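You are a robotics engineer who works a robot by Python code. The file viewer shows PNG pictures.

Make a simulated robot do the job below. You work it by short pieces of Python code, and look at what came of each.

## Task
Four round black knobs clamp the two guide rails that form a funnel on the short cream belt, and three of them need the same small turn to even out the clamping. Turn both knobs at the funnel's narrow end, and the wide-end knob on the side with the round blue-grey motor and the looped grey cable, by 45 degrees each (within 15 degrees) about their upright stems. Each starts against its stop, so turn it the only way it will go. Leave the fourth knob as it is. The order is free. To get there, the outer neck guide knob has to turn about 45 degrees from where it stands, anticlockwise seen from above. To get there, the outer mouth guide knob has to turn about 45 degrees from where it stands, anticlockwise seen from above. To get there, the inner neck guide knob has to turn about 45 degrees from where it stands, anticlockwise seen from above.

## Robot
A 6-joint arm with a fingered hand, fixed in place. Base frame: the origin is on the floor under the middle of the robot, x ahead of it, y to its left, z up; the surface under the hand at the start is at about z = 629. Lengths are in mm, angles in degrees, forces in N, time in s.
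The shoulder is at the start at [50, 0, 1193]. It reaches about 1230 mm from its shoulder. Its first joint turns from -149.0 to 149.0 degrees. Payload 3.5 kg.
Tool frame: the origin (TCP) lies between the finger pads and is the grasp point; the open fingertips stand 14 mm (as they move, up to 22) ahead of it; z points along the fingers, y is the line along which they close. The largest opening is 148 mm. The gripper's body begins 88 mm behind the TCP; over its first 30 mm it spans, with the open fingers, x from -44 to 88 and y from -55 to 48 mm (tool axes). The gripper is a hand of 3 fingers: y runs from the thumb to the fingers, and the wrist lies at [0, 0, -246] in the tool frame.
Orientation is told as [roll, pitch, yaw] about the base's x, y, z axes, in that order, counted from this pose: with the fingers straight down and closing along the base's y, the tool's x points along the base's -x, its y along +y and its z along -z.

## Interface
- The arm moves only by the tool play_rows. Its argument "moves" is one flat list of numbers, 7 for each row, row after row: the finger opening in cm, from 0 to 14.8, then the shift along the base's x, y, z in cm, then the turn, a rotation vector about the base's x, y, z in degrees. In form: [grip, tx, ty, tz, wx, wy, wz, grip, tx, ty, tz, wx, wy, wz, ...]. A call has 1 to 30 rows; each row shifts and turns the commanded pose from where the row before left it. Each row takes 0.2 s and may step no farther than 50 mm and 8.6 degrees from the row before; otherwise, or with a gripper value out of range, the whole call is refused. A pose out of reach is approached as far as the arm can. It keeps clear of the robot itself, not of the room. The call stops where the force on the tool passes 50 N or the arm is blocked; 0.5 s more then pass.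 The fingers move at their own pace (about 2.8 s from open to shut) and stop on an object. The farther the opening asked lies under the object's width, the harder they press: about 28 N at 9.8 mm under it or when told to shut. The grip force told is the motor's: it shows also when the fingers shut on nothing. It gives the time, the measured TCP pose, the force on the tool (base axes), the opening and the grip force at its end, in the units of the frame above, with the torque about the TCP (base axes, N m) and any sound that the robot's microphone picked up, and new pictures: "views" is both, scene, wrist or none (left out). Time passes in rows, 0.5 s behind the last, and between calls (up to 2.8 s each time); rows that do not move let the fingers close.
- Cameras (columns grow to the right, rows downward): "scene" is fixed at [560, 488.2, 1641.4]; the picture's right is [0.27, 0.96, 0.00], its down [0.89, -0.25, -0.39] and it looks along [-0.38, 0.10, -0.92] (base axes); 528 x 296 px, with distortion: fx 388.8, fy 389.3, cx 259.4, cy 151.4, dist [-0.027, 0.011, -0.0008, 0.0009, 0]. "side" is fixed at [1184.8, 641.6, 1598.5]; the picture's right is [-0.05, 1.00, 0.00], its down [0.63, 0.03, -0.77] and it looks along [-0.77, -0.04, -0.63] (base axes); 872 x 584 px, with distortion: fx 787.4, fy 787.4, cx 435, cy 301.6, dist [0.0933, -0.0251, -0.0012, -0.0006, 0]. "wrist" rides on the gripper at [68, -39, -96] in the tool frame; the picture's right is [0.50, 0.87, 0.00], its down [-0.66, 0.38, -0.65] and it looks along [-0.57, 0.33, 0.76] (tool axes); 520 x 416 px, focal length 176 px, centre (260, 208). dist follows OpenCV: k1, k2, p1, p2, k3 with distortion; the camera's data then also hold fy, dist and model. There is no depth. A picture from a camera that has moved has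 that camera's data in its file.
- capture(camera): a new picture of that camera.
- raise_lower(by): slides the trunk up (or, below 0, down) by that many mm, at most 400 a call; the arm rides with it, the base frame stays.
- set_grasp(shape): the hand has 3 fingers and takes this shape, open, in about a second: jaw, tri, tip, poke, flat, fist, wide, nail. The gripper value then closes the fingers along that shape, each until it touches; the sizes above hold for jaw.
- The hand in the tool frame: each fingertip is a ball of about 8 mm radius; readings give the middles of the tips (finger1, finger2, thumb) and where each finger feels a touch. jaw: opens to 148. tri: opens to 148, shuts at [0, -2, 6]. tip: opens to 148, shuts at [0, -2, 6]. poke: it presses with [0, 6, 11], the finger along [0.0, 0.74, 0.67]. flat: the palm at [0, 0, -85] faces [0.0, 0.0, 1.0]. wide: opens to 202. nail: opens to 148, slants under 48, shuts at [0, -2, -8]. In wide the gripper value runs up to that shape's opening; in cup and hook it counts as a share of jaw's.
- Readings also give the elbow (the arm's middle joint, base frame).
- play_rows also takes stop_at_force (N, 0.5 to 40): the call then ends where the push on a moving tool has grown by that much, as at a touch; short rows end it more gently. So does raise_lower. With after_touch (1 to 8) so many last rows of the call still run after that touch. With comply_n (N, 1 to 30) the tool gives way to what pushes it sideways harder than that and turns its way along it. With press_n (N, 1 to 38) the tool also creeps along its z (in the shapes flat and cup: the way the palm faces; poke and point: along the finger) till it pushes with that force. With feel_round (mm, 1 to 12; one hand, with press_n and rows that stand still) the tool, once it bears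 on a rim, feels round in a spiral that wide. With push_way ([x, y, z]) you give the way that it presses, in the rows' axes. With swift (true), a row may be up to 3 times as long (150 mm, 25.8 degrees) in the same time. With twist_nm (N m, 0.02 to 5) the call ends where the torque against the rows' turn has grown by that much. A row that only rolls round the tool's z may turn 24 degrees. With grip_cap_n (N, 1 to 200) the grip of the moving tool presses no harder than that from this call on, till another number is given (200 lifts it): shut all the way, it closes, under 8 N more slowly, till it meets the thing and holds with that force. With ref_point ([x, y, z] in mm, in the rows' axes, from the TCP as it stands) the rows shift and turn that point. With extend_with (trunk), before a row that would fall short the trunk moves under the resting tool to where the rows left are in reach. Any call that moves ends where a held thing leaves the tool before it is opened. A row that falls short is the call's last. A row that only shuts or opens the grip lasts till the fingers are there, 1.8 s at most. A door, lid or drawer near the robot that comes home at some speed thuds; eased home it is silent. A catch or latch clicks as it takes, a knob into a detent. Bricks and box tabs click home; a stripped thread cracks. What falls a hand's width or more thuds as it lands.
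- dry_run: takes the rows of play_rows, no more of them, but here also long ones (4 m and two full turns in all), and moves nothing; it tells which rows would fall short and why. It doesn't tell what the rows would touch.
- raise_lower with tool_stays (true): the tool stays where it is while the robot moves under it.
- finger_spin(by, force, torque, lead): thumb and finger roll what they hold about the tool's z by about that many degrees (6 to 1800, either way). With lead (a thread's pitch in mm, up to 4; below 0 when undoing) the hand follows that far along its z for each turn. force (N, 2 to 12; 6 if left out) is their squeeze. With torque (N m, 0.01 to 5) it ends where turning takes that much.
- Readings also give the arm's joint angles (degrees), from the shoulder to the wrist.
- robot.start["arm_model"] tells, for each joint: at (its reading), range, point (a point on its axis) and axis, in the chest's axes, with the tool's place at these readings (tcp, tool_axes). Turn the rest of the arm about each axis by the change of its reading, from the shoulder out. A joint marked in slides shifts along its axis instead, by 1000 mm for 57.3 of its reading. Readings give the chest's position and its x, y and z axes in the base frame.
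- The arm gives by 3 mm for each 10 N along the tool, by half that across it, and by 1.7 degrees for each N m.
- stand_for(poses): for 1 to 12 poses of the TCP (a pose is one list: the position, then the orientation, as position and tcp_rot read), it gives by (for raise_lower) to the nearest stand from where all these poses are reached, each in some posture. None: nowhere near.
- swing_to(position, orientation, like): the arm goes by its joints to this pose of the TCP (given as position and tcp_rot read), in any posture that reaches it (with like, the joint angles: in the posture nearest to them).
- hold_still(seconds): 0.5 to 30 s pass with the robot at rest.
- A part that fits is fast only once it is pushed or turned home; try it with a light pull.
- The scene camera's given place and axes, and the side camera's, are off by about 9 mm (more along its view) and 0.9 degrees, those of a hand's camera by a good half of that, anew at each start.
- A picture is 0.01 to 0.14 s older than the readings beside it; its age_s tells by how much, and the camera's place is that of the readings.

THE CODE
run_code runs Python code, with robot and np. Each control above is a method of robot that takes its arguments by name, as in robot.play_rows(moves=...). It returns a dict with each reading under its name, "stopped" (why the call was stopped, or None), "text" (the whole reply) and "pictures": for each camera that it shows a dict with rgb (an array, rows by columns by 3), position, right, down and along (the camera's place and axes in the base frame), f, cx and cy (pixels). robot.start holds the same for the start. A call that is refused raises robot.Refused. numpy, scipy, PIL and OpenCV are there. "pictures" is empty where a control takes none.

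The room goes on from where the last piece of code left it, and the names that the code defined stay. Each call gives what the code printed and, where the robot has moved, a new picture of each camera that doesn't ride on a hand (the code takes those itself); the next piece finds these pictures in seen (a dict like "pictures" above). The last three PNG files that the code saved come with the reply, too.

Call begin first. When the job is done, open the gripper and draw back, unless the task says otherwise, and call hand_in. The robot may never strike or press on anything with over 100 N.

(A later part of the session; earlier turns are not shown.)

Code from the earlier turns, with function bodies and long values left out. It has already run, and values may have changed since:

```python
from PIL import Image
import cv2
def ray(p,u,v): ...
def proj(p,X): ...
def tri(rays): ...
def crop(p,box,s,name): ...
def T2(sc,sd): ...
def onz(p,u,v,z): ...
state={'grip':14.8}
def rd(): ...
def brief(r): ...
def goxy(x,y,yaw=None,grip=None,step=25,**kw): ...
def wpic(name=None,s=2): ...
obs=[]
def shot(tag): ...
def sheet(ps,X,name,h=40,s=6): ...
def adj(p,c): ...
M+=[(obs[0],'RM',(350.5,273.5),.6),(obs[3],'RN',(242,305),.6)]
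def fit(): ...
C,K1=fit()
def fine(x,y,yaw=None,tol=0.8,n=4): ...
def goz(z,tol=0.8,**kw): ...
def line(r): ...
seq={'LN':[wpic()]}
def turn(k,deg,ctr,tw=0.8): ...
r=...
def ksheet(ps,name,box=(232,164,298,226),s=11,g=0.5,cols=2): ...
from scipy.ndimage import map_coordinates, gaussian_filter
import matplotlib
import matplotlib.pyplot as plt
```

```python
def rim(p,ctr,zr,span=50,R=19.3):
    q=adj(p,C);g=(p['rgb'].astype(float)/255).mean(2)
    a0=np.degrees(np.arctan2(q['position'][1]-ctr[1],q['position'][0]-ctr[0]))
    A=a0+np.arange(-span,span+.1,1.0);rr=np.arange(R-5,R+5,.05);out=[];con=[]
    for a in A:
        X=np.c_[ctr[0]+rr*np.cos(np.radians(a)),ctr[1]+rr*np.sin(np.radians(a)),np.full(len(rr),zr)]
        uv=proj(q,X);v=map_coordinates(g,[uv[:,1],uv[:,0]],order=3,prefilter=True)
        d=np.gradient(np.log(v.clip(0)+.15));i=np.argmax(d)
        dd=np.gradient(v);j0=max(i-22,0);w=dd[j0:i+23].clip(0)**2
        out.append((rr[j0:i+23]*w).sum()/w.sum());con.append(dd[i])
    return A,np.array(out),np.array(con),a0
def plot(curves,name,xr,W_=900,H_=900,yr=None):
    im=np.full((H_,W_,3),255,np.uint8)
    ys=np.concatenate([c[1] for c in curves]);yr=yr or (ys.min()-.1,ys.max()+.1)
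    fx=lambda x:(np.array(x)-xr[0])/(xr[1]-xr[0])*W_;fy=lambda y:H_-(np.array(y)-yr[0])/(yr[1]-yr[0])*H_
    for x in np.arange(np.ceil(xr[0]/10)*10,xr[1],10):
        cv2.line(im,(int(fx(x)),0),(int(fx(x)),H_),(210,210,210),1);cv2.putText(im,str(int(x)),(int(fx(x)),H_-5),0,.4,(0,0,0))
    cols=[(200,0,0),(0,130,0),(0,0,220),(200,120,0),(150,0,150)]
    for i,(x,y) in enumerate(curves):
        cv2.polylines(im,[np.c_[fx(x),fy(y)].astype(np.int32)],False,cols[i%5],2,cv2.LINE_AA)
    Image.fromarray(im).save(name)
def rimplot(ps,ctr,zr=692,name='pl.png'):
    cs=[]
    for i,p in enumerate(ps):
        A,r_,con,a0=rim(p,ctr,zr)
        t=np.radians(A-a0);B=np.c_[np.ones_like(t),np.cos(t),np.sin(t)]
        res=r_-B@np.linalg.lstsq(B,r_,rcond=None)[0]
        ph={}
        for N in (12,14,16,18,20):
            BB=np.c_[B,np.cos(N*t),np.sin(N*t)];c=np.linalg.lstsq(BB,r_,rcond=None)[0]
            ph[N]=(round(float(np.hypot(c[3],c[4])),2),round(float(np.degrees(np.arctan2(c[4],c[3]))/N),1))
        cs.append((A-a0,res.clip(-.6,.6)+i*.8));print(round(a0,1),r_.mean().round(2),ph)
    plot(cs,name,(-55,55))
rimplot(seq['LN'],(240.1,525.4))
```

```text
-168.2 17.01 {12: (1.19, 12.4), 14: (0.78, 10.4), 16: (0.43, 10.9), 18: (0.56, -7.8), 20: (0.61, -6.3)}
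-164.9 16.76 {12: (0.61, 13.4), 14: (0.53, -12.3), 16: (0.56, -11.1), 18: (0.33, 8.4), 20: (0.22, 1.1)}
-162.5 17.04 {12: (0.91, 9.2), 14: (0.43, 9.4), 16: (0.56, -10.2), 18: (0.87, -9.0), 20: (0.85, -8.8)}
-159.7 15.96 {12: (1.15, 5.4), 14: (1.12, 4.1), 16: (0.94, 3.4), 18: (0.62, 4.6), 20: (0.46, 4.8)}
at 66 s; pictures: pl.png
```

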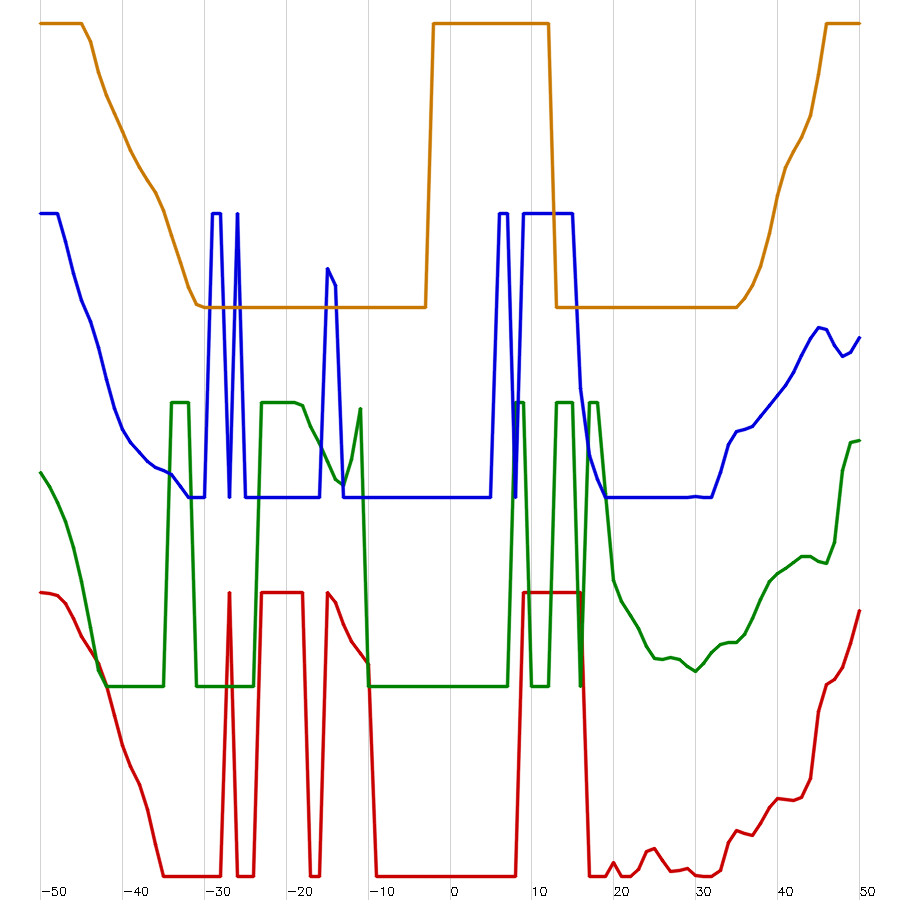

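```python
def rim(p,ctr,zr,span=48,R=19.3):
    q=adj(p,C);g=(p['rgb'].astype(float)/255).mean(2)
    a0=np.degrees(np.arctan2(q['position'][1]-ctr[1],q['position'][0]-ctr[0]))
    A=a0+np.arange(-span,span+.1,1.0);rr=np.arange(R-4,R+4,.05);out=[];con=[]
    for a in A:
        X=np.c_[ctr[0]+rr*np.cos(np.radians(a)),ctr[1]+rr*np.sin(np.radians(a)),np.full(len(rr),zr)]
        uv=proj(q,X);v=map_coordinates(g,[uv[:,1],uv[:,0]],order=3,prefilter=True)
        dd=np.gradient(v)
        base=np.median(v[20:45]);c=np.where((v>base+.06)&(np.arange(len(v))>40))[0]
        i0=c[0] if len(c) else 80
        i=i0-5+np.argmax(dd[i0-5:i0+14])
        j0=max(i-18,0);w=dd[j0:i+19].clip(0)**2
        out.append((rr[j0:i+19]*w).sum()/w.sum());con.append(dd[i])
    return A,np.array(out),np.array(con),a0
rimplot(seq['LN'],(240.1,525.4),697.5)
ksheet(seq['LN'],'s.png',box=(238,160,294,190),s=13,g=1.0)
```

```text
-168.2 19.05 {12: (0.13, -12.9), 14: (0.12, 3.3), 16: (0.15, -1.3), 18: (0.06, -5.0), 20: (0.19, 4.8)}
-164.9 18.83 {12: (0.19, 13.7), 14: (0.17, 4.0), 16: (0.2, -3.2), 18: (0.19, -5.4), 20: (0.1, 2.9)}
-162.5 19.07 {12: (0.03, 13.7), 14: (0.12, 6.4), 16: (0.05, -3.1), 18: (0.16, -4.3), 20: (0.08, -3.1)}
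-159.7 17.61 {12: (0.05, 12.4), 14: (0.01, 10.6), 16: (0.14, -4.6), 18: (0.2, -3.8), 20: (0.11, -3.2)}
at 66 s; pictures: pl.png, s.png
```

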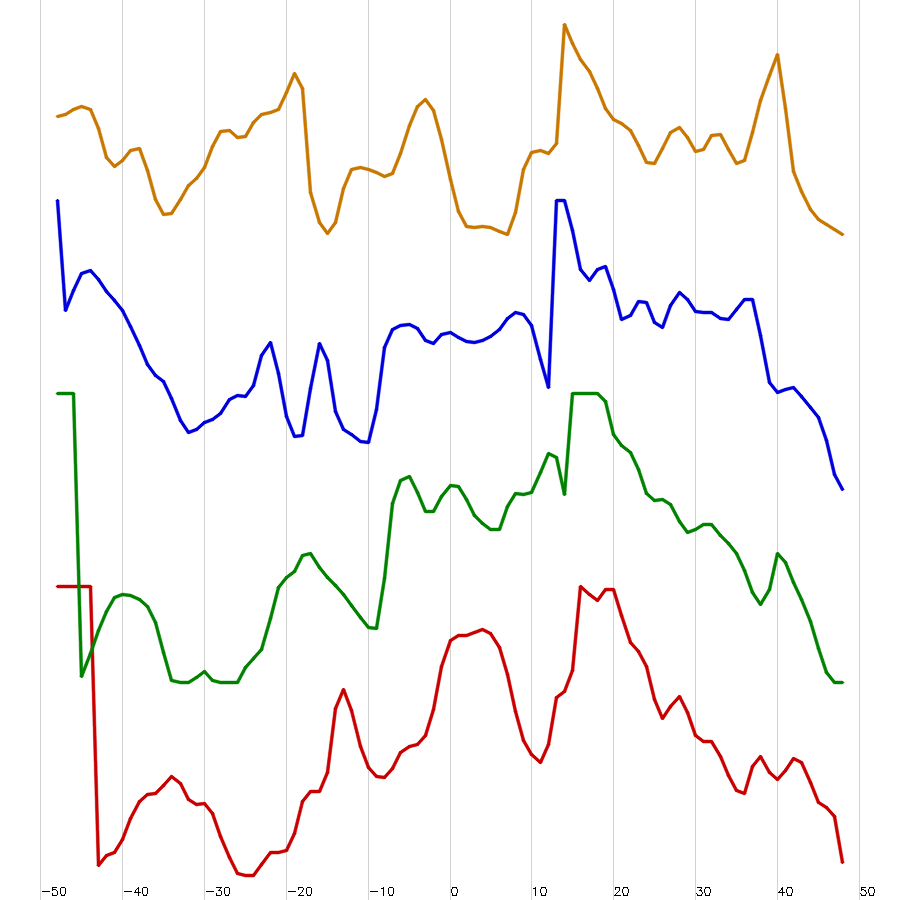

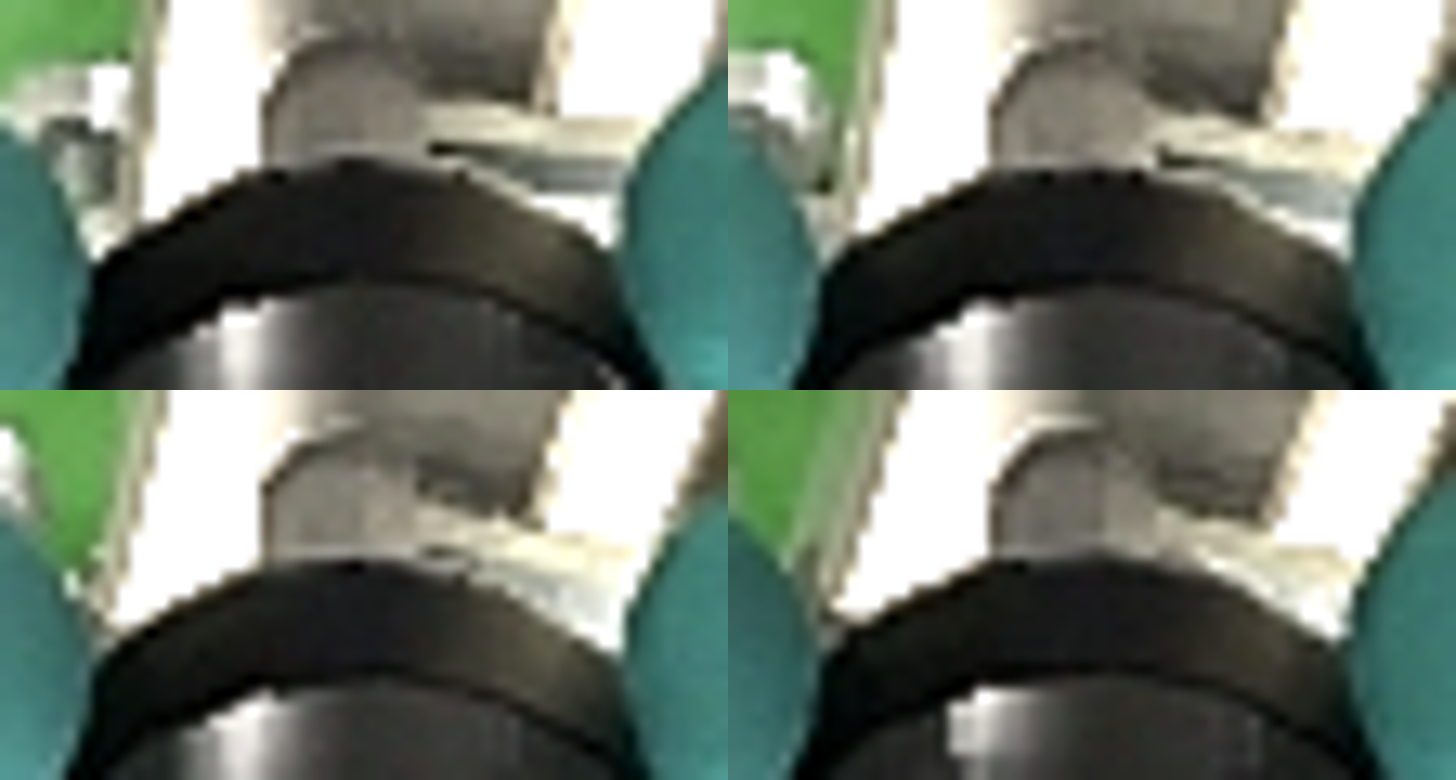

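```python
for i in range(4):
    r=turn('LN',5,(240.1,525.4),tw=0.6)
    if r['stopped']:break
rimplot(seq['LN'],(240.1,525.4),697.5)
ksheet(seq['LN'],'s.png',box=(238,160,294,190),s=12,g=1.0)
```

```text
[241.4, 523.4, 702.5] [-0.3, -0.2, -7.0] F [-0.6, -0.5, -1.9] T [-0.06, -0.04, -0.27] gap 35.9 27.7 tips [[21.6, 12.7, 4.3], [-20.9, 10.4, 4.8], [-0.3, -23.1, 4.5]] touch [[18.1, 10.7, 5.5], [-17.2, 9.5, 5.2], [0.8, -19.6, 4.8]] None []
[241.5, 523.5, 702.5] [-0.5, -0.3, -2.3] F [-0.6, -1.5, -1.4] T [-0.06, -0.01, -0.27] gap 35.9 28.4 tips [[21.6, 12.7, 4.3], [-20.9, 10.4, 4.8], [-0.3, -23.1, 4.5]] touch [[17.6, 11.2, 5.0], [-16.8, 9.1, 5.4], [1.2, -18.6, 4.7]] None []
[241.7, 523.7, 702.6] [-0.5, -0.2, 3.0] F [2.4, -2.2, -0.8] T [0.0, -0.04, -0.3] gap 36.2 27.8 tips [[23.0, 12.3, 5.4], [-21.5, 11.9, 4.3], [-0.3, -23.1, 4.5]] touch [[18.6, 11.4, 4.3], [-15.9, 11.0, 4.9], [0.9, -19.6, 4.9]] None []
[241.9, 524.9, 700.9] [-0.2, -0.1, 8.0] F [0.4, -1.3, -1.7] T [-0.05, -0.09, -0.31] gap 36.2 28.0 tips [[23.0, 12.3, 5.4], [-20.2, 12.2, 4.5], [-0.3, -23.1, 4.5]] touch [[18.6, 9.9, 4.9], [-15.9, 10.3, 5.3], [0.8, -19.0, 5.0]] None []
-168.2 19.05 {12: (0.13, -12.9), 14: (0.12, 3.3), 16: (0.15, -1.3), 18: (0.06, -5.0), 20: (0.19, 4.8)}
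-164.9 18.83 {12: (0.19, 13.7), 14: (0.17, 4.0), 16: (0.2, -3.2), 18: (0.19, -5.4), 20: (0.1, 2.9)}
-162.5 19.07 {12: (0.03, 13.7), 14: (0.12, 6.4), 16: (0.05, -3.1), 18: (0.16, -4.3), 20: (0.08, -3.1)}
-159.7 17.61 {12: (0.05, 12.4), 14: (0.01, 10.6), 16: (0.14, -4.6), 18: (0.2, -3.8), 20: (0.11, -3.2)}
-153.3 18.78 {12: (0.1, 12.9), 14: (0.12, 5.6), 16: (0.22, -3.5), 18: (0.22, -3.3), 20: (0.21, 3.1)}
-148.8 18.28 {12: (0.25, 13.6), 14: (0.3, 5.8), 16: (0.31, -0.8), 18: (0.33, -2.9), 20: (0.13, 5.5)}
-143.4 18.14 {12: (0.23, -12.6), 14: (0.18, 5.8), 16: (0.17, 0.6), 18: (0.17, -4.6), 20: (0.12, 8.6)}
-138.6 19.88 {12: (0.18, -6.7), 14: (0.3, -10.0), 16: (0.23, 10.5), 18: (0.23, 4.0), 20: (0.25, 1.2)}
at 71 s; pictures: scene, side, pl.png, s.png
```

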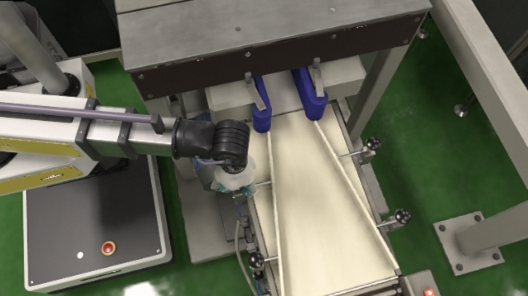

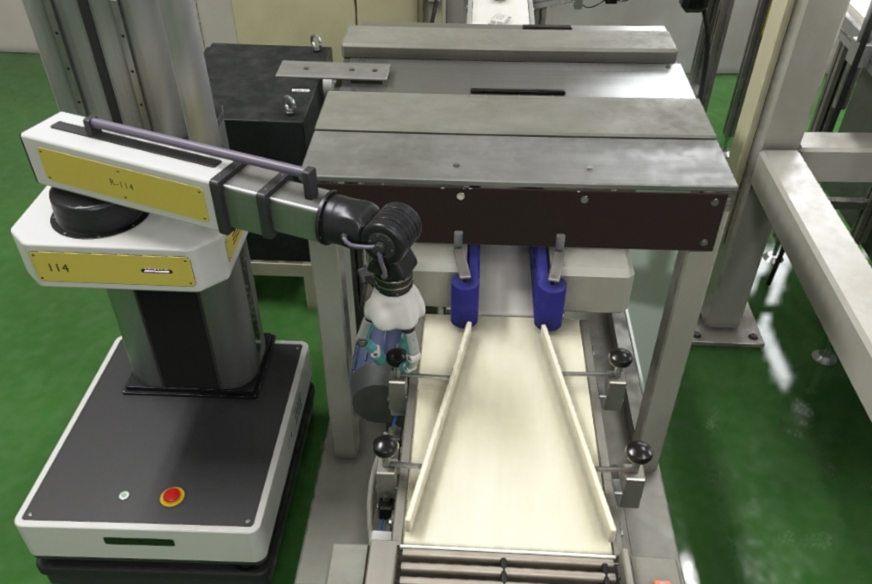

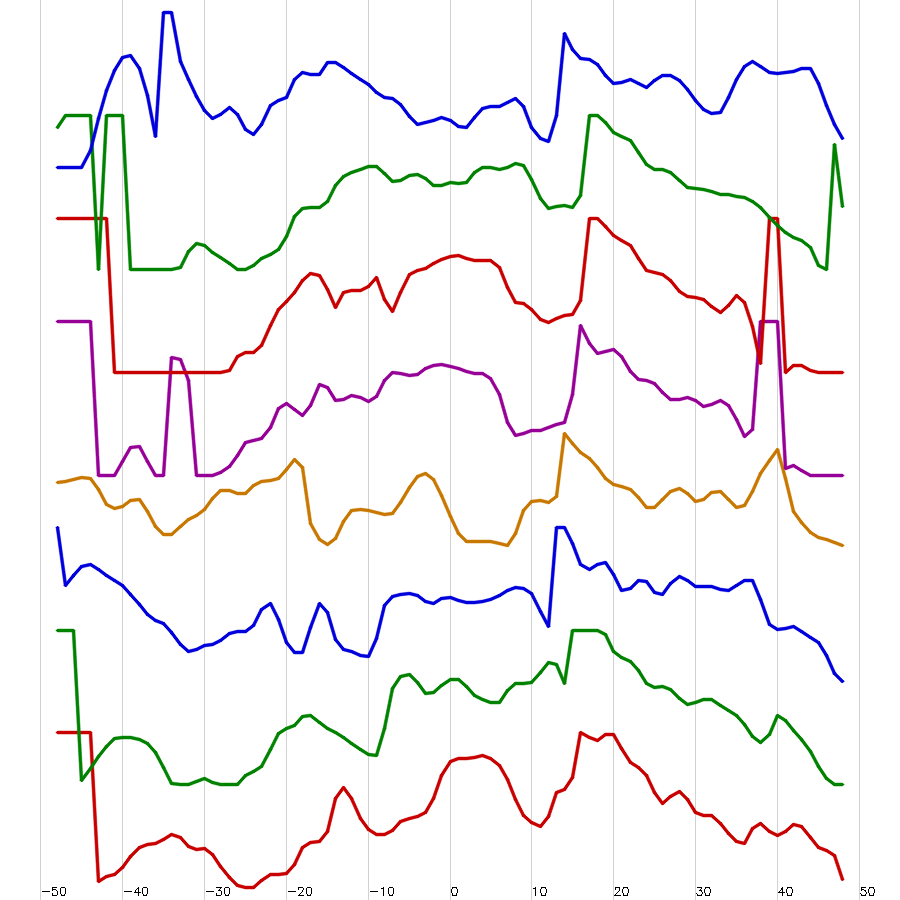

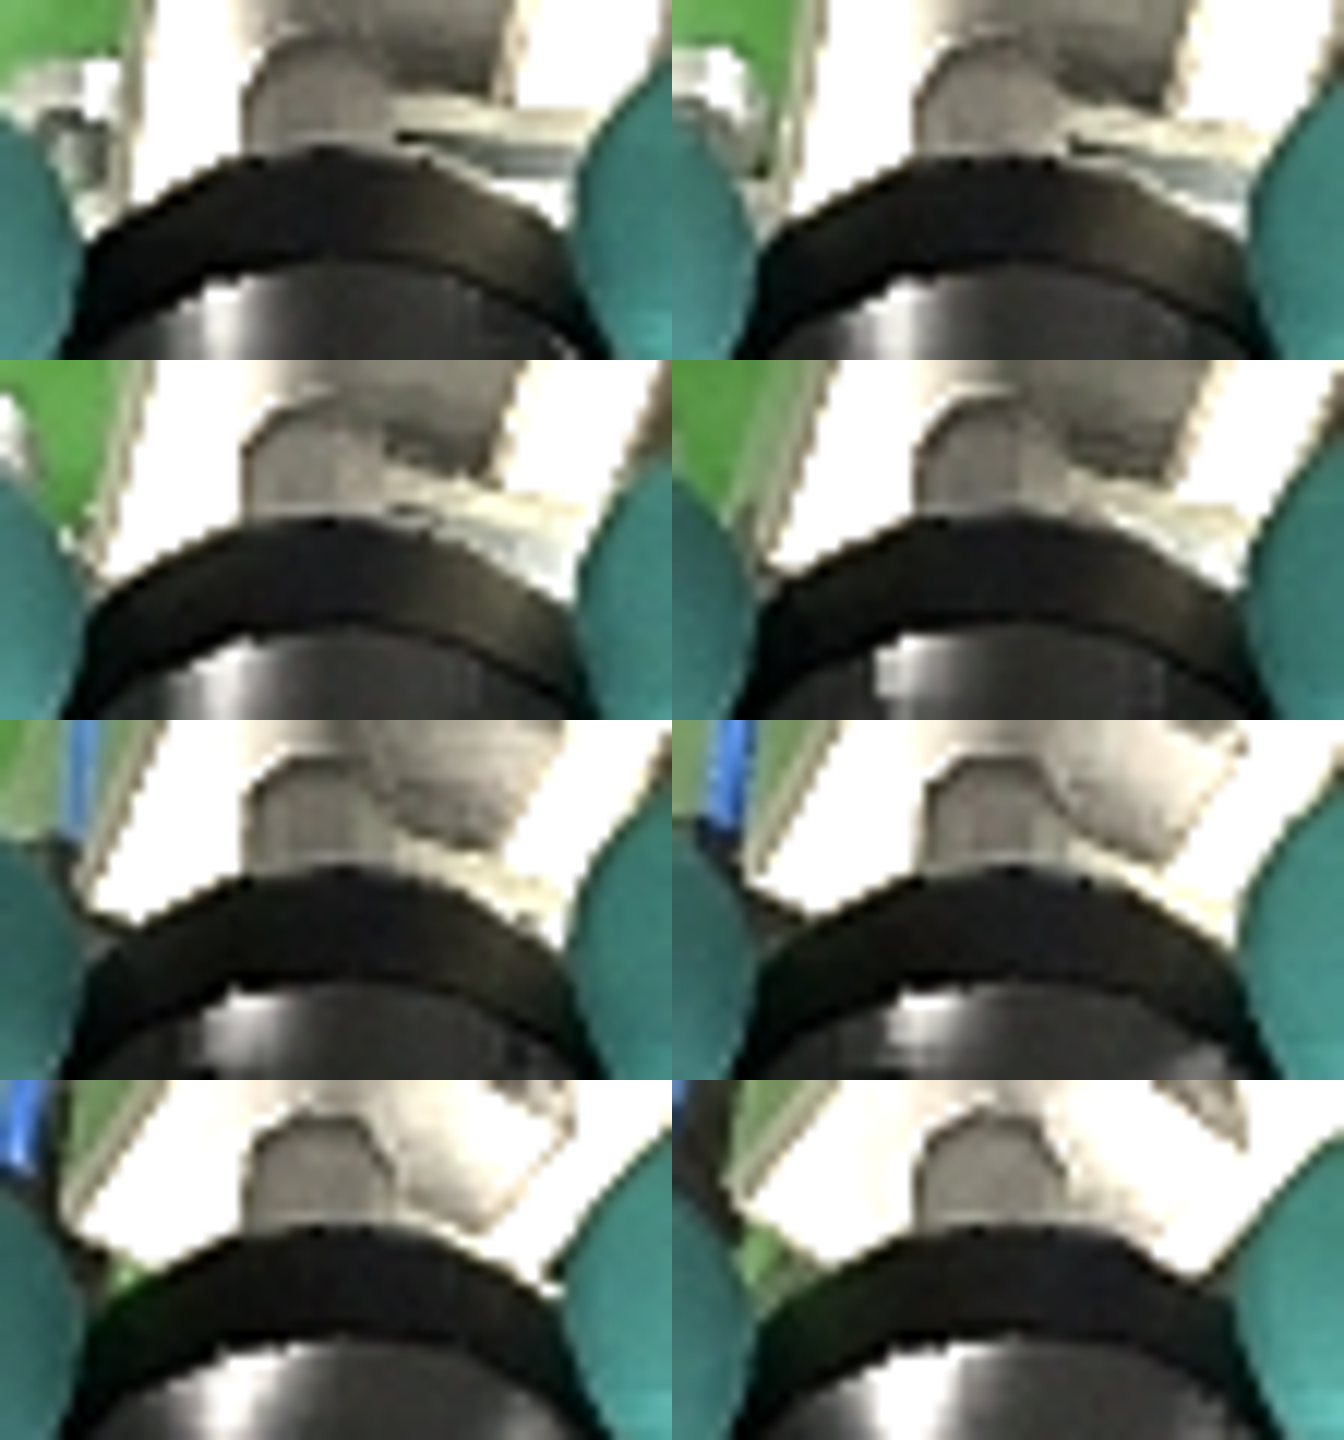

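```python
def tq(n=4):
    v=[robot.hold_still(seconds=0.5) for i in range(n)]
    print('Tz',[x['ft_torque'][2] for x in v],'grip',[x['gripper_force'] for x in v])
r=robot.play_rows(moves=[2.0,0,0,0,0,0,0]*3,grip_cap_n=18);line(r)
for i in range(3):
    r=turn('LN',2.7,(240.4,524.9),tw=0.6)
tq()
r=robot.play_rows(moves=[2.0,0,0,0,0,0,0]*3,grip_cap_n=200);line(r)
```

```text
[242.1, 525.0, 701.0] [-0.4, -0.2, 7.9] F [-0.07, -0.81, -0.53] T [-0.04, -0.04, -0.31] gap 36.2 18.3 tips [[23.5, 12.7, 5.8], [-20.2, 12.2, 4.5], [-0.3, -23.5, 4.5]] touch [[19.3, 9.8, 5.0], [-16.2, 10.0, 5.2], [0.3, -18.4, 5.1]] None []
[242.1, 525.2, 701.0] [-0.6, -0.2, 10.6] F [0.0, -1.1, 0.3] T [-0.01, -0.01, -0.28] gap 35.9 18.2 tips [[22.0, 11.7, 5.2], [-20.2, 12.2, 4.5], [-0.3, -23.5, 4.5]] touch [[18.9, 10.3, 4.7], [-16.5, 10.1, 4.7], [1.4, -19.1, 5.6]] None []
[242.0, 525.2, 701.0] [0.0, 0.0, 13.4] F [-0.5, -0.5, -0.5] T [-0.02, -0.08, -0.32] gap 35.9 17.7 tips [[22.0, 11.7, 5.2], [-20.7, 12.1, 4.2], [-0.3, -23.5, 4.5]] touch [[19.1, 10.0, 4.6], [-16.2, 10.3, 4.5], [1.5, -18.5, 4.7]] None []
[241.9, 525.3, 701.0] [-0.2, -0.2, 16.0] F [-0.4, -0.7, -0.3] T [-0.04, -0.07, -0.27] gap 36.0 17.7 tips [[22.8, 13.0, 5.1], [-20.7, 12.1, 4.2], [-0.3, -23.5, 4.5]] touch [[18.9, 9.8, 5.0], [-15.6, 9.8, 5.1], [0.7, -19.7, 4.7]] None []
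Tz [-0.29, -0.28, -0.25, -0.29] grip [17.7, 18.2, 18.3, 18.6]
[241.9, 525.3, 700.9] [-0.1, -0.2, 16.1] F [-1.07, -0.65, 0.04] T [-0.02, -0.01, -0.25] gap 36.1 28.2 tips [[22.9, 11.4, 4.9], [-20.0, 12.4, 4.7], [-0.3, -23.5, 4.5]] touch [[18.5, 9.8, 4.9], [-15.6, 9.3, 4.3], [1.4, -18.4, 4.9]] None []
at 78 s; pictures: scene, side
```

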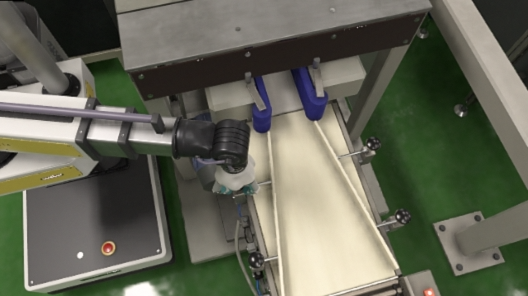

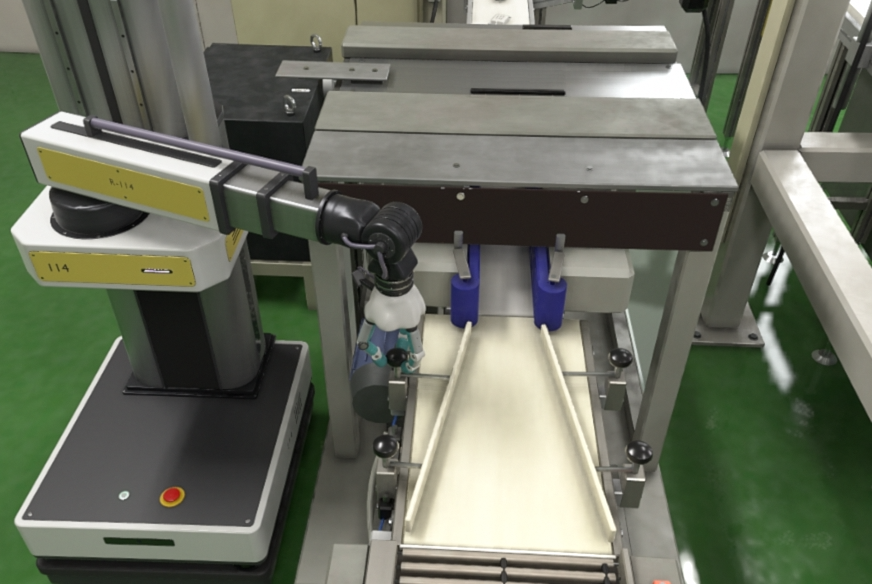

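```python
r=turn('LN',5.5,(240.4,524.9),tw=0.6)
r=turn('LN',27.0-r['tcp_rot'][2],(240.4,524.9),tw=0.6)
for i in range(3):
    r=turn('LN',-1.3,(240.4,524.9),tw=0.6)
    if r['ft_torque'][2]>-0.06:break
r=robot.play_rows(moves=[6.5,0,0,0,0,0,0]*3);state['grip']=6.5;line(r)
seq['LN'].append(wpic())
r=robot.raise_lower(by=65);line(r)
```

```text
[242.9, 525.1, 700.5] [-0.6, -0.4, 21.4] F [-0.4, -0.7, 0.2] T [-0.05, -0.03, -0.29] gap 36.1 27.4 tips [[23.0, 12.6, 4.6], [-20.7, 11.4, 4.9], [-0.3, -23.5, 4.5]] touch [[19.4, 9.6, 5.6], [-16.4, 8.8, 5.5], [1.5, -19.0, 4.7]] None []
[242.9, 525.0, 700.4] [-0.4, -0.2, 27.1] F [1.0, 1.1, -0.4] T [-0.01, -0.04, -0.33] gap 35.9 27.5 tips [[22.3, 12.5, 5.3], [-20.7, 11.4, 4.9], [-0.1, -22.6, 5.2]] touch [[19.4, 11.0, 4.4], [-17.2, 8.7, 4.7], [0.6, -19.4, 5.4]] None []
[243.0, 524.9, 700.4] [-0.6, -0.2, 26.2] F [1.1, 2.6, 0.0] T [-0.05, -0.04, -0.18] gap 35.8 27.5 tips [[22.3, 12.5, 5.3], [-20.8, 12.3, 4.6], [-0.1, -22.6, 5.2]] touch [[19.4, 11.0, 5.0], [-16.4, 10.0, 4.3], [0.4, -19.4, 4.9]] None []
[243.0, 525.0, 700.8] [-0.5, -0.5, 25.1] F [4.0, 1.5, -2.8] T [-0.02, -0.06, -0.08] gap 35.8 28.0 tips [[22.9, 12.3, 4.6], [-20.0, 11.8, 4.1], [-0.1, -22.6, 5.2]] touch [[19.3, 10.2, 4.9], [-16.0, 10.3, 4.8], [0.7, -19.7, 5.0]] None []
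[243.2, 525.0, 700.4] [-0.5, -0.3, 23.9] F [3.6, 1.8, -0.3] T [0.04, -0.06, -0.08] gap 36.2 27.6 tips [[22.9, 12.3, 4.6], [-20.3, 13.1, 5.0], [-0.1, -22.6, 5.2]] touch [[19.1, 9.9, 5.2], [-15.8, 10.3, 5.5], [1.5, -18.8, 5.4]] None []
[241.3, 525.1, 703.0] [-0.2, -0.1, 24.0] F [0.93, 0.81, -0.56] T [0.0, 0.0, 0.01] gap 64.9 0.1 tips [[35.0, 19.9, 6.2], [-34.9, 20.8, 6.7], [-0.5, -39.4, 6.0]] touch None None []
[240.6, 523.6, 767.1] [-0.2, -0.1, 24.0] F [0.3, 0.3, 0.9] T [0.03, -0.06, 0.01] gap 64.9 0.1 tips [[35.0, 19.9, 6.2], [-34.9, 20.8, 6.7], [-0.5, -39.4, 6.0]] touch None None []
at 86 s; pictures: scene, side
```

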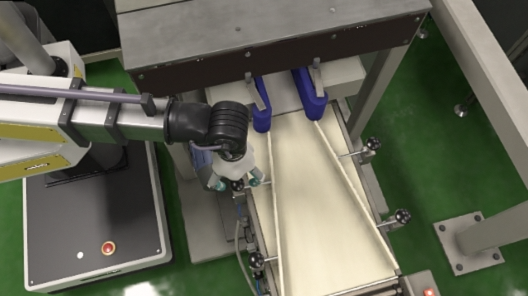

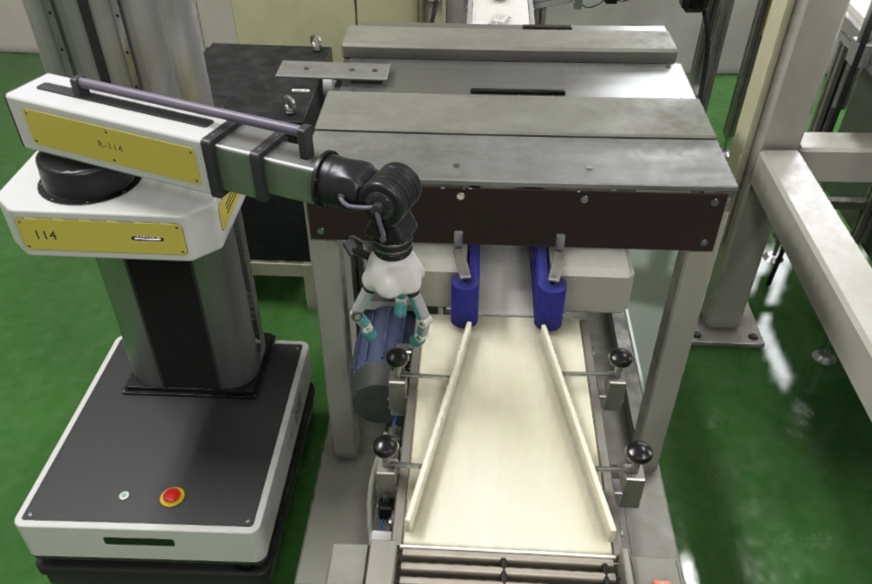

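```python
n0=len(obs)
for yaw in [50,-22]:
    goxy(432.3,523.2,yaw);shot('LM')
r=robot.raise_lower(by=-30);shot('LM');line(r)
sheet(obs[n0:],np.array([432.3,523.2,697.8]),'s.png')
Image.fromarray(obs[-1]['rgb']).resize((1040,832),Image.LANCZOS).save('w.png')
```

```text
[433.4, 524.7, 738.1] [-0.4, 0.0, -22.3] F [-1.0, -0.1, -0.3] T [-0.01, -0.05, -0.01] gap 64.9 0.1 tips [[35.0, 19.9, 6.2], [-34.9, 20.8, 6.7], [-0.5, -39.4, 6.0]] touch None None []
221 118
219 117
221 133
at 95 s; pictures: scene, side, s.png, w.png
```

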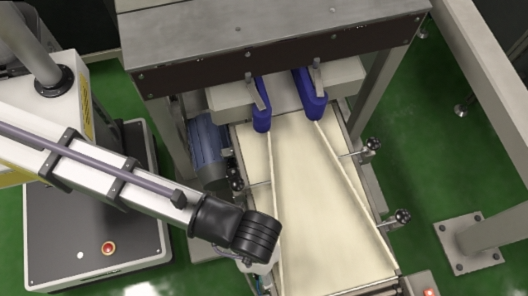

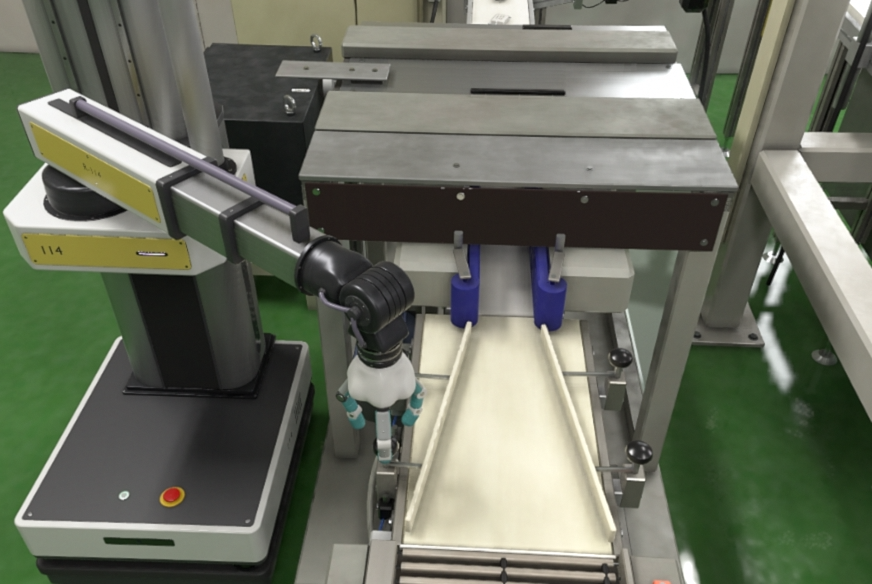

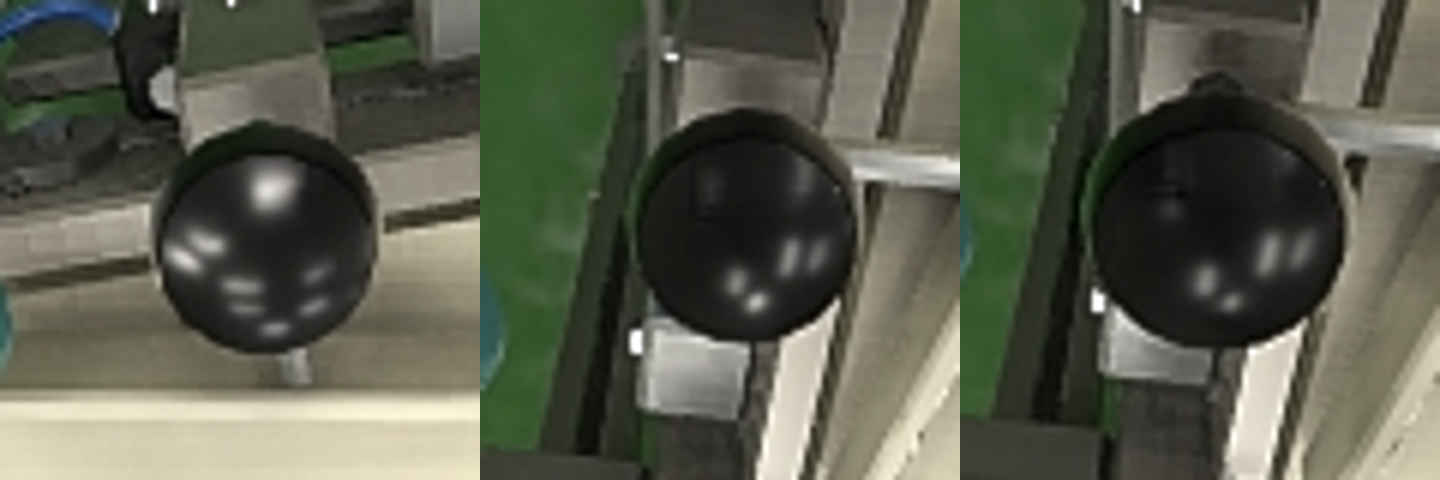

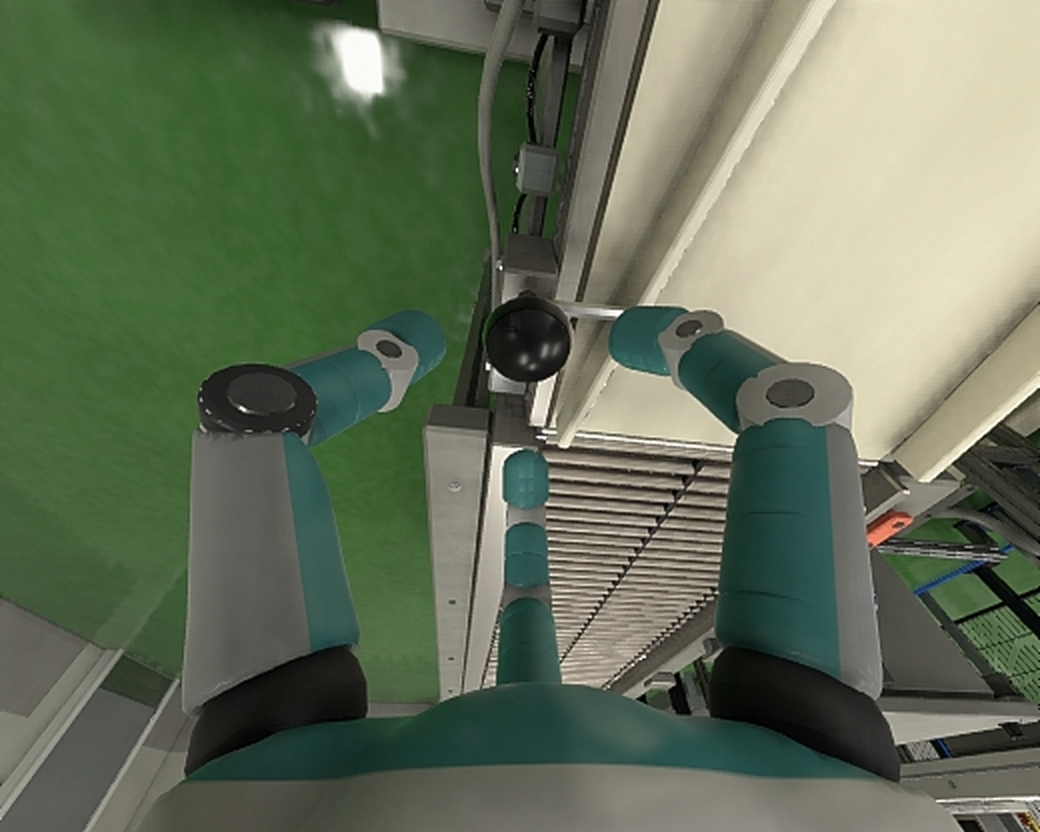

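```python
M+=[(p,'LM',c,.5) for p,c in zip(obs[n0:],[(264.75,157.1),(262.7,154.1),(263.4,169.2)])]
M+=[(obs[n0-1],'LN',(265.6,195.2),.5)]
C2,K2=fit()
print(tri([ray(adj(p,C),*c) for p,c in zip(obs[n0:],[(264.75,157.1),(262.7,154.1),(263.4,169.2)])]))
x,y=K2['LM'][:2]
fine(x,y,-22)
r=goz(703,stop_at_force=4);line(r)
fine(x,y,-22)
def centre(r):
    t=np.array(r['touch'],float)[:,:2];f=np.array(r['fingertips'])[:,:2]
    A=np.c_[2*f,np.ones(3)];s=np.linalg.solve(A,(f**2).sum(1));c=s[:2]
    a=np.radians(r['tcp_rot'][2]);ex=np.array([-np.cos(a),-np.sin(a)]);ey=np.array([-np.sin(a),np.cos(a)])
    w=np.array(r['position'][:2])+c[0]*ex+c[1]*ey;print('offset',c.round(1),'centre',w.round(1));return w
r=robot.play_rows(moves=[2.5,0,0,0,0,0,0]*6,grip_cap_n=8);line(r);state['grip']=2.5
cLM=centre(r)
p=wpic('w.png')
```

```text
cam [-2.72 -0.06  0.11  0.55 -0.24 -0.2 ] [0.45 1.99 2.3  0.15 0.1  0.12]
[[240.6 524.  696.4]
 [222.4 894.  696. ]
 [431.1 524.  696.8]
 [421.7 893.6 695.3]]
[[0.3 0.2 3.1]
 [1.4 2.6 3.7]
 [0.4 0.3 3.1]
 [3.5 4.2 4.4]]
[ 2.5  1.  -2.  -0.9  1.2 -1.3  1.8  1.  -3.3  0.5  2.7  1.3 -0.5  0.3
 -0.8  0.2  1.1  0.7 -0.7  0.8  0.5 -1.2  0.1 -0.7 -0.9 -0.9 -0.2  0.8
  0.2 -0.6 -0.5  0.4 -1.3 -1.4 -1.7 -1.3  2.1  0.6  0.3  0.3]
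(array([430.51911526, 523.90561621, 699.91330902]), [0.2, 1.0, 1.1])
at [431.3, 523.6, 736.8] [-0.4, -0.1, -21.9]
[430.0, 523.7, 702.6] [-0.4, -0.1, -21.9] F [0.49, 0.21, 0.04] T [-0.04, 0.04, 0.01] gap 64.9 0.1 tips [[35.0, 19.9, 6.2], [-34.9, 20.8, 6.7], [-0.5, -39.4, 6.0]] touch None None []
at [429.9, 524.2, 702.5] [-0.5, 0.0, -22.3]
[429.6, 524.3, 702.4] [-0.5, 0.0, -22.3] F [-1.13, -0.25, 0.29] T [-0.03, -0.04, 0.02] gap 33.9 8.0 tips [[23.1, 12.2, 6.2], [-21.4, 12.9, 6.6], [0.2, -25.2, 5.9]] touch [[17.8, 11.2, 6.0], [-16.7, 9.5, 5.8], [-0.3, -18.7, 5.9]] None []
offset [0.7 0.2] centre [429.1 524.8]
at 113 s; pictures: scene, side, w.png
```

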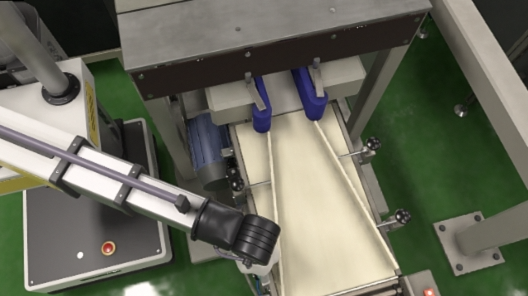

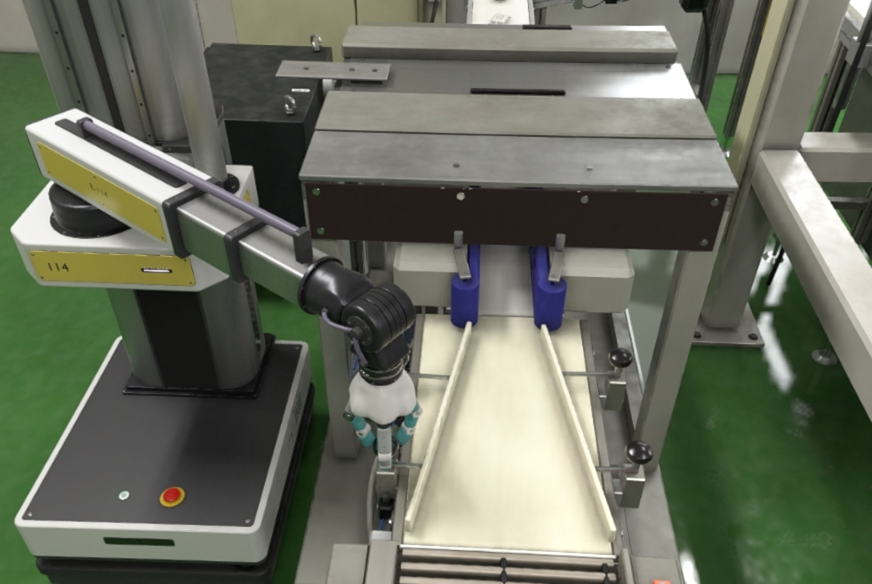

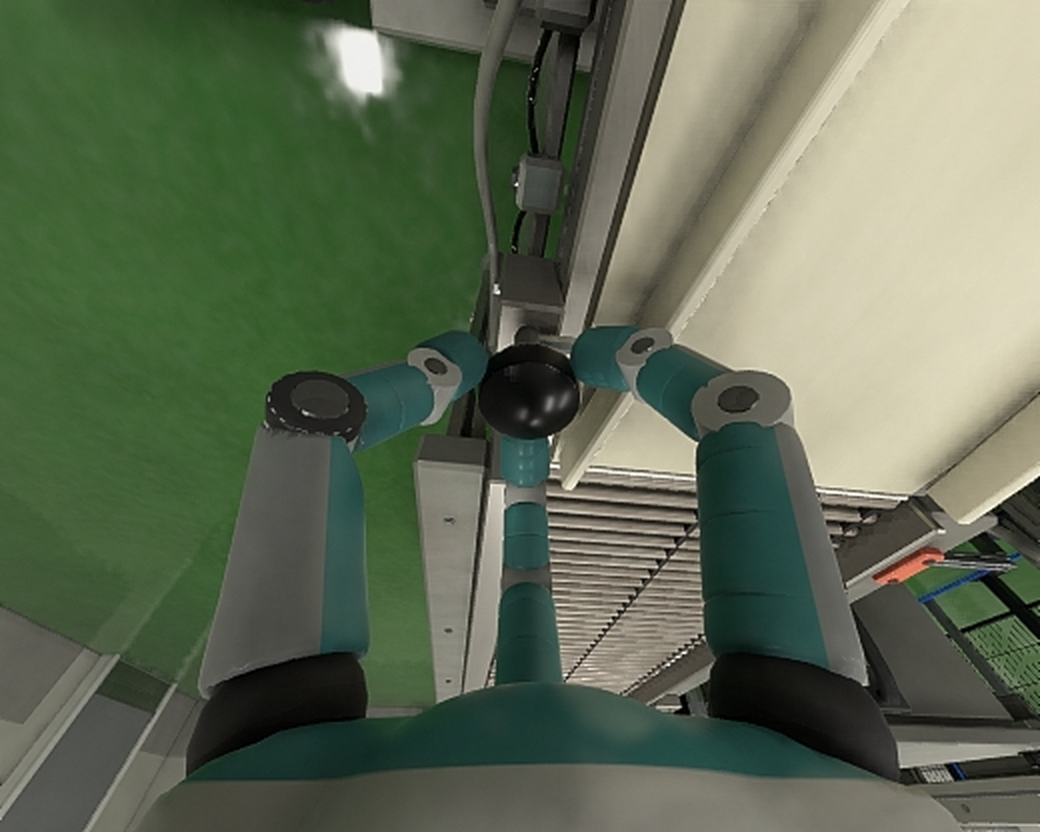

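```python
def turn0(k,deg,tw=0.6):
    n=int(max(1,np.ceil(abs(deg)/2.5)))
    r=robot.play_rows(moves=[state['grip'],0,0,0,0,0,deg/n]*n,twist_nm=tw);line(r)
    seq[k].append(wpic());return r
r=robot.play_rows(moves=[1.8,0,0,0,0,0,0]*8,grip_cap_n=200);line(r);state['grip']=1.8
yLM=r['tcp_rot'][2];seq['LM']=[wpic()]
for d in [3.5,3.5,5,8,8]:
    r=turn0('LM',d)
    if r['stopped'] or abs(r['ft_torque'][2])>0.55:break
else:
    r=robot.play_rows(moves=[1.8,0,0,0,0,0,0]*3,grip_cap_n=19);line(r)
    for d in [3,3]: r=turn0('LM',d)
    tq(3)
    r=robot.play_rows(moves=[1.8,0,0,0,0,0,0]*3,grip_cap_n=200);line(r)
```

```text
[430.4, 522.9, 703.5] [-0.5, 0.0, -22.4] F [-2.5, -0.88, 0.04] T [-0.04, 0.0, -0.01] gap 34.9 27.8 tips [[21.9, 13.3, 6.4], [-20.6, 12.1, 4.6], [-0.2, -22.4, 4.8]] touch [[18.2, 10.9, 5.6], [-17.0, 9.4, 6.1], [-0.3, -19.9, 6.4]] None []
[430.0, 523.3, 703.5] [-0.2, 0.0, -18.9] F [-4.3, -1.5, 0.3] T [-0.02, -0.01, -0.15] gap 34.9 28.1 tips [[21.6, 12.7, 5.6], [-22.6, 10.7, 4.5], [-0.2, -22.4, 4.8]] touch [[16.6, 10.1, 5.8], [-17.8, 9.2, 6.0], [0.0, -19.8, 6.1]] None []
[428.5, 523.8, 703.2] [-0.4, -0.2, -15.5] F [-0.9, -1.2, 0.7] T [-0.04, -0.06, -0.18] gap 34.7 27.9 tips [[20.3, 14.2, 6.4], [-23.9, 10.2, 5.0], [-0.2, -22.4, 4.8]] touch [[16.2, 11.7, 5.5], [-19.3, 7.9, 5.6], [0.2, -18.7, 6.4]] None []
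[428.5, 523.9, 703.3] [-0.2, -0.2, -10.7] F [-1.8, -1.2, 0.3] T [-0.05, 0.01, -0.32] gap 34.6 27.9 tips [[20.3, 14.2, 6.4], [-23.9, 10.2, 5.0], [-0.2, -22.4, 4.8]] touch [[14.8, 12.1, 6.1], [-18.8, 7.9, 5.9], [-0.3, -19.0, 6.5]] None []
[429.4, 524.3, 702.6] [-0.5, 0.1, -2.8] F [-1.6, -0.2, -1.2] T [-0.04, 0.0, -0.32] gap 34.9 28.4 tips [[21.3, 12.6, 6.1], [-22.3, 11.0, 4.9], [-0.2, -22.4, 4.8]] touch [[17.4, 10.0, 5.8], [-17.9, 9.0, 5.9], [1.0, -18.5, 6.2]] None []
[429.5, 524.4, 702.6] [-0.4, -0.2, 5.0] F [-0.6, -0.7, 0.0] T [-0.06, -0.07, -0.29] gap 34.9 28.4 tips [[21.7, 12.7, 6.0], [-21.0, 11.5, 4.7], [-0.2, -22.4, 4.8]] touch [[17.1, 11.1, 6.3], [-17.5, 9.8, 6.2], [-0.4, -19.2, 5.9]] None []
[429.9, 524.4, 702.7] [-0.4, -0.2, 5.0] F [0.52, 0.15, 0.4] T [-0.03, -0.02, -0.31] gap 34.6 19.3 tips [[22.8, 12.4, 5.4], [-20.9, 12.6, 4.7], [-0.2, -23.3, 4.7]] touch [[17.2, 9.4, 5.4], [-17.3, 10.4, 6.3], [-0.2, -19.1, 5.5]] None []
[431.2, 524.7, 703.4] [-0.5, -0.2, 8.1] F [0.7, -0.5, 1.0] T [-0.05, 0.01, -0.29] gap 34.3 18.5 tips [[22.8, 12.4, 5.4], [-20.9, 12.6, 4.7], [-0.2, -23.3, 4.7]] touch [[18.2, 9.8, 6.4], [-16.5, 9.0, 5.4], [0.0, -19.0, 5.6]] None []
[431.2, 524.6, 703.4] [-0.4, -0.1, 11.3] F [1.4, 2.8, 2.1] T [0.0, -0.07, -0.28] gap 34.3 19.2 tips [[22.8, 12.4, 5.4], [-20.9, 12.6, 4.7], [-0.2, -23.3, 4.7]] touch [[17.9, 10.0, 5.8], [-17.3, 11.1, 5.9], [0.0, -18.2, 6.1]] None []
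Tz [-0.29, -0.22, -0.19] grip [19.1, 18.3, 19.4]
[431.1, 524.3, 703.4] [-0.4, -0.1, 11.4] F [0.72, 1.78, 1.79] T [0.04, -0.07, -0.18] gap 34.1 28.1 tips [[21.8, 11.5, 6.6], [-20.9, 12.6, 4.7], [0.0, -22.9, 5.7]] touch [[18.7, 10.9, 6.1], [-16.5, 11.1, 6.1], [-0.4, -18.8, 5.7]] None []
at 123 s; pictures: scene, side
```

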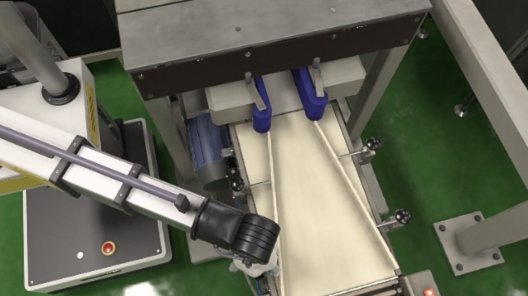

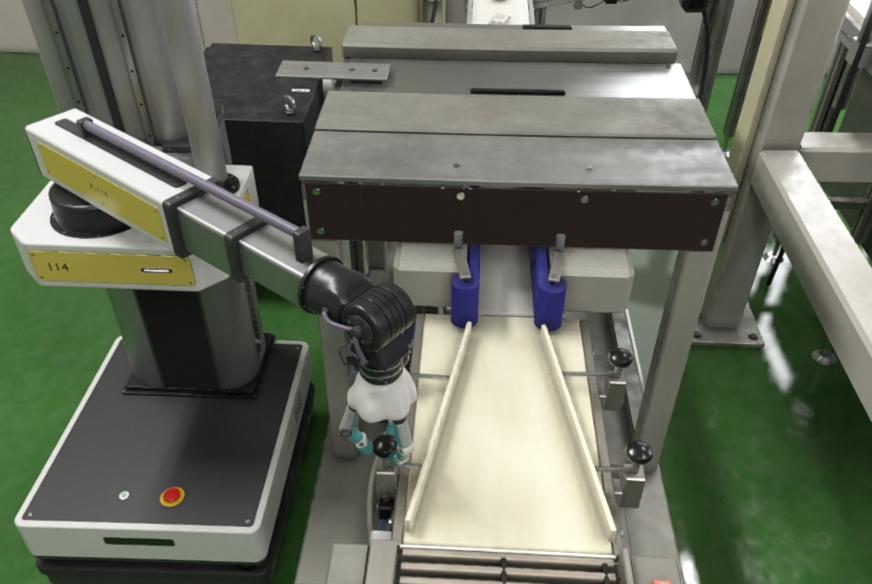

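```python
r=turn0('LM',8.5)
r=turn0('LM',yLM+51-r['tcp_rot'][2])
for i in range(3):
    r=turn0('LM',-1.3)
    if r['ft_torque'][2]>-0.06:break
print('net hand turn',r['tcp_rot'][2]-yLM)
r=robot.play_rows(moves=[6.5,0,0,0,0,0,0]*3);state['grip']=6.5;line(r)
seq['LM'].append(wpic())
r=robot.raise_lower(by=90);line(r)
```

```text
[430.7, 524.4, 703.5] [-0.4, -0.1, 19.7] F [0.8, -0.1, 2.2] T [-0.05, -0.06, -0.29] gap 34.2 28.0 tips [[20.9, 14.1, 6.3], [-22.0, 11.1, 4.3], [0.0, -22.9, 5.7]] touch [[17.0, 12.1, 5.7], [-17.9, 9.2, 5.7], [0.8, -19.1, 6.7]] None []
[431.1, 524.6, 703.5] [-0.6, -0.2, 28.5] F [1.1, 0.0, 2.0] T [-0.02, -0.06, -0.28] gap 34.2 28.0 tips [[21.3, 13.2, 5.9], [-22.0, 11.1, 4.3], [0.0, -22.9, 5.7]] touch [[17.6, 11.1, 6.6], [-17.1, 8.9, 5.9], [0.9, -19.1, 6.1]] None []
[431.2, 524.8, 703.5] [-0.5, 0.2, 27.5] F [-0.1, -1.5, 2.8] T [-0.02, -0.06, -0.3] gap 34.2 27.9 tips [[21.7, 12.4, 6.0], [-20.9, 12.1, 5.1], [0.0, -22.9, 5.7]] touch [[18.0, 10.8, 5.7], [-16.6, 9.8, 6.0], [-0.3, -18.6, 5.7]] None []
[431.3, 524.9, 703.5] [-0.5, -0.4, 25.8] F [1.9, -1.9, 2.9] T [-0.07, -0.06, -0.29] gap 34.2 27.5 tips [[22.2, 11.9, 6.1], [-20.4, 12.8, 5.0], [0.0, -22.9, 5.7]] touch [[17.9, 9.7, 5.5], [-17.4, 10.8, 6.5], [-0.2, -18.5, 5.6]] None []
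[431.5, 524.9, 703.5] [-0.5, -0.4, 24.9] F [1.9, 1.2, 2.7] T [-0.05, -0.05, -0.24] gap 34.2 28.0 tips [[22.4, 11.4, 5.7], [-20.4, 12.8, 5.0], [0.0, -22.9, 5.7]] touch [[19.8, 9.8, 6.5], [-16.9, 10.3, 5.6], [-0.3, -18.9, 5.7]] None []
net hand turn 47.3
[430.7, 524.4, 703.4] [-0.5, -0.2, 25.4] F [0.82, 0.26, 1.34] T [-0.01, 0.04, -0.02] gap 64.7 0.0 tips [[35.7, 19.6, 6.4], [-35.0, 20.8, 6.0], [0.3, -40.9, 5.9]] touch None None []
[430.1, 523.1, 793.4] [-0.4, -0.2, 25.4] F [-0.1, 1.2, -0.1] T [0.0, -0.02, 0.02] gap 64.7 0.1 tips [[35.7, 19.6, 6.4], [-35.0, 20.8, 6.0], [0.3, -40.9, 5.9]] touch None None []
at 130 s; pictures: scene, side
```

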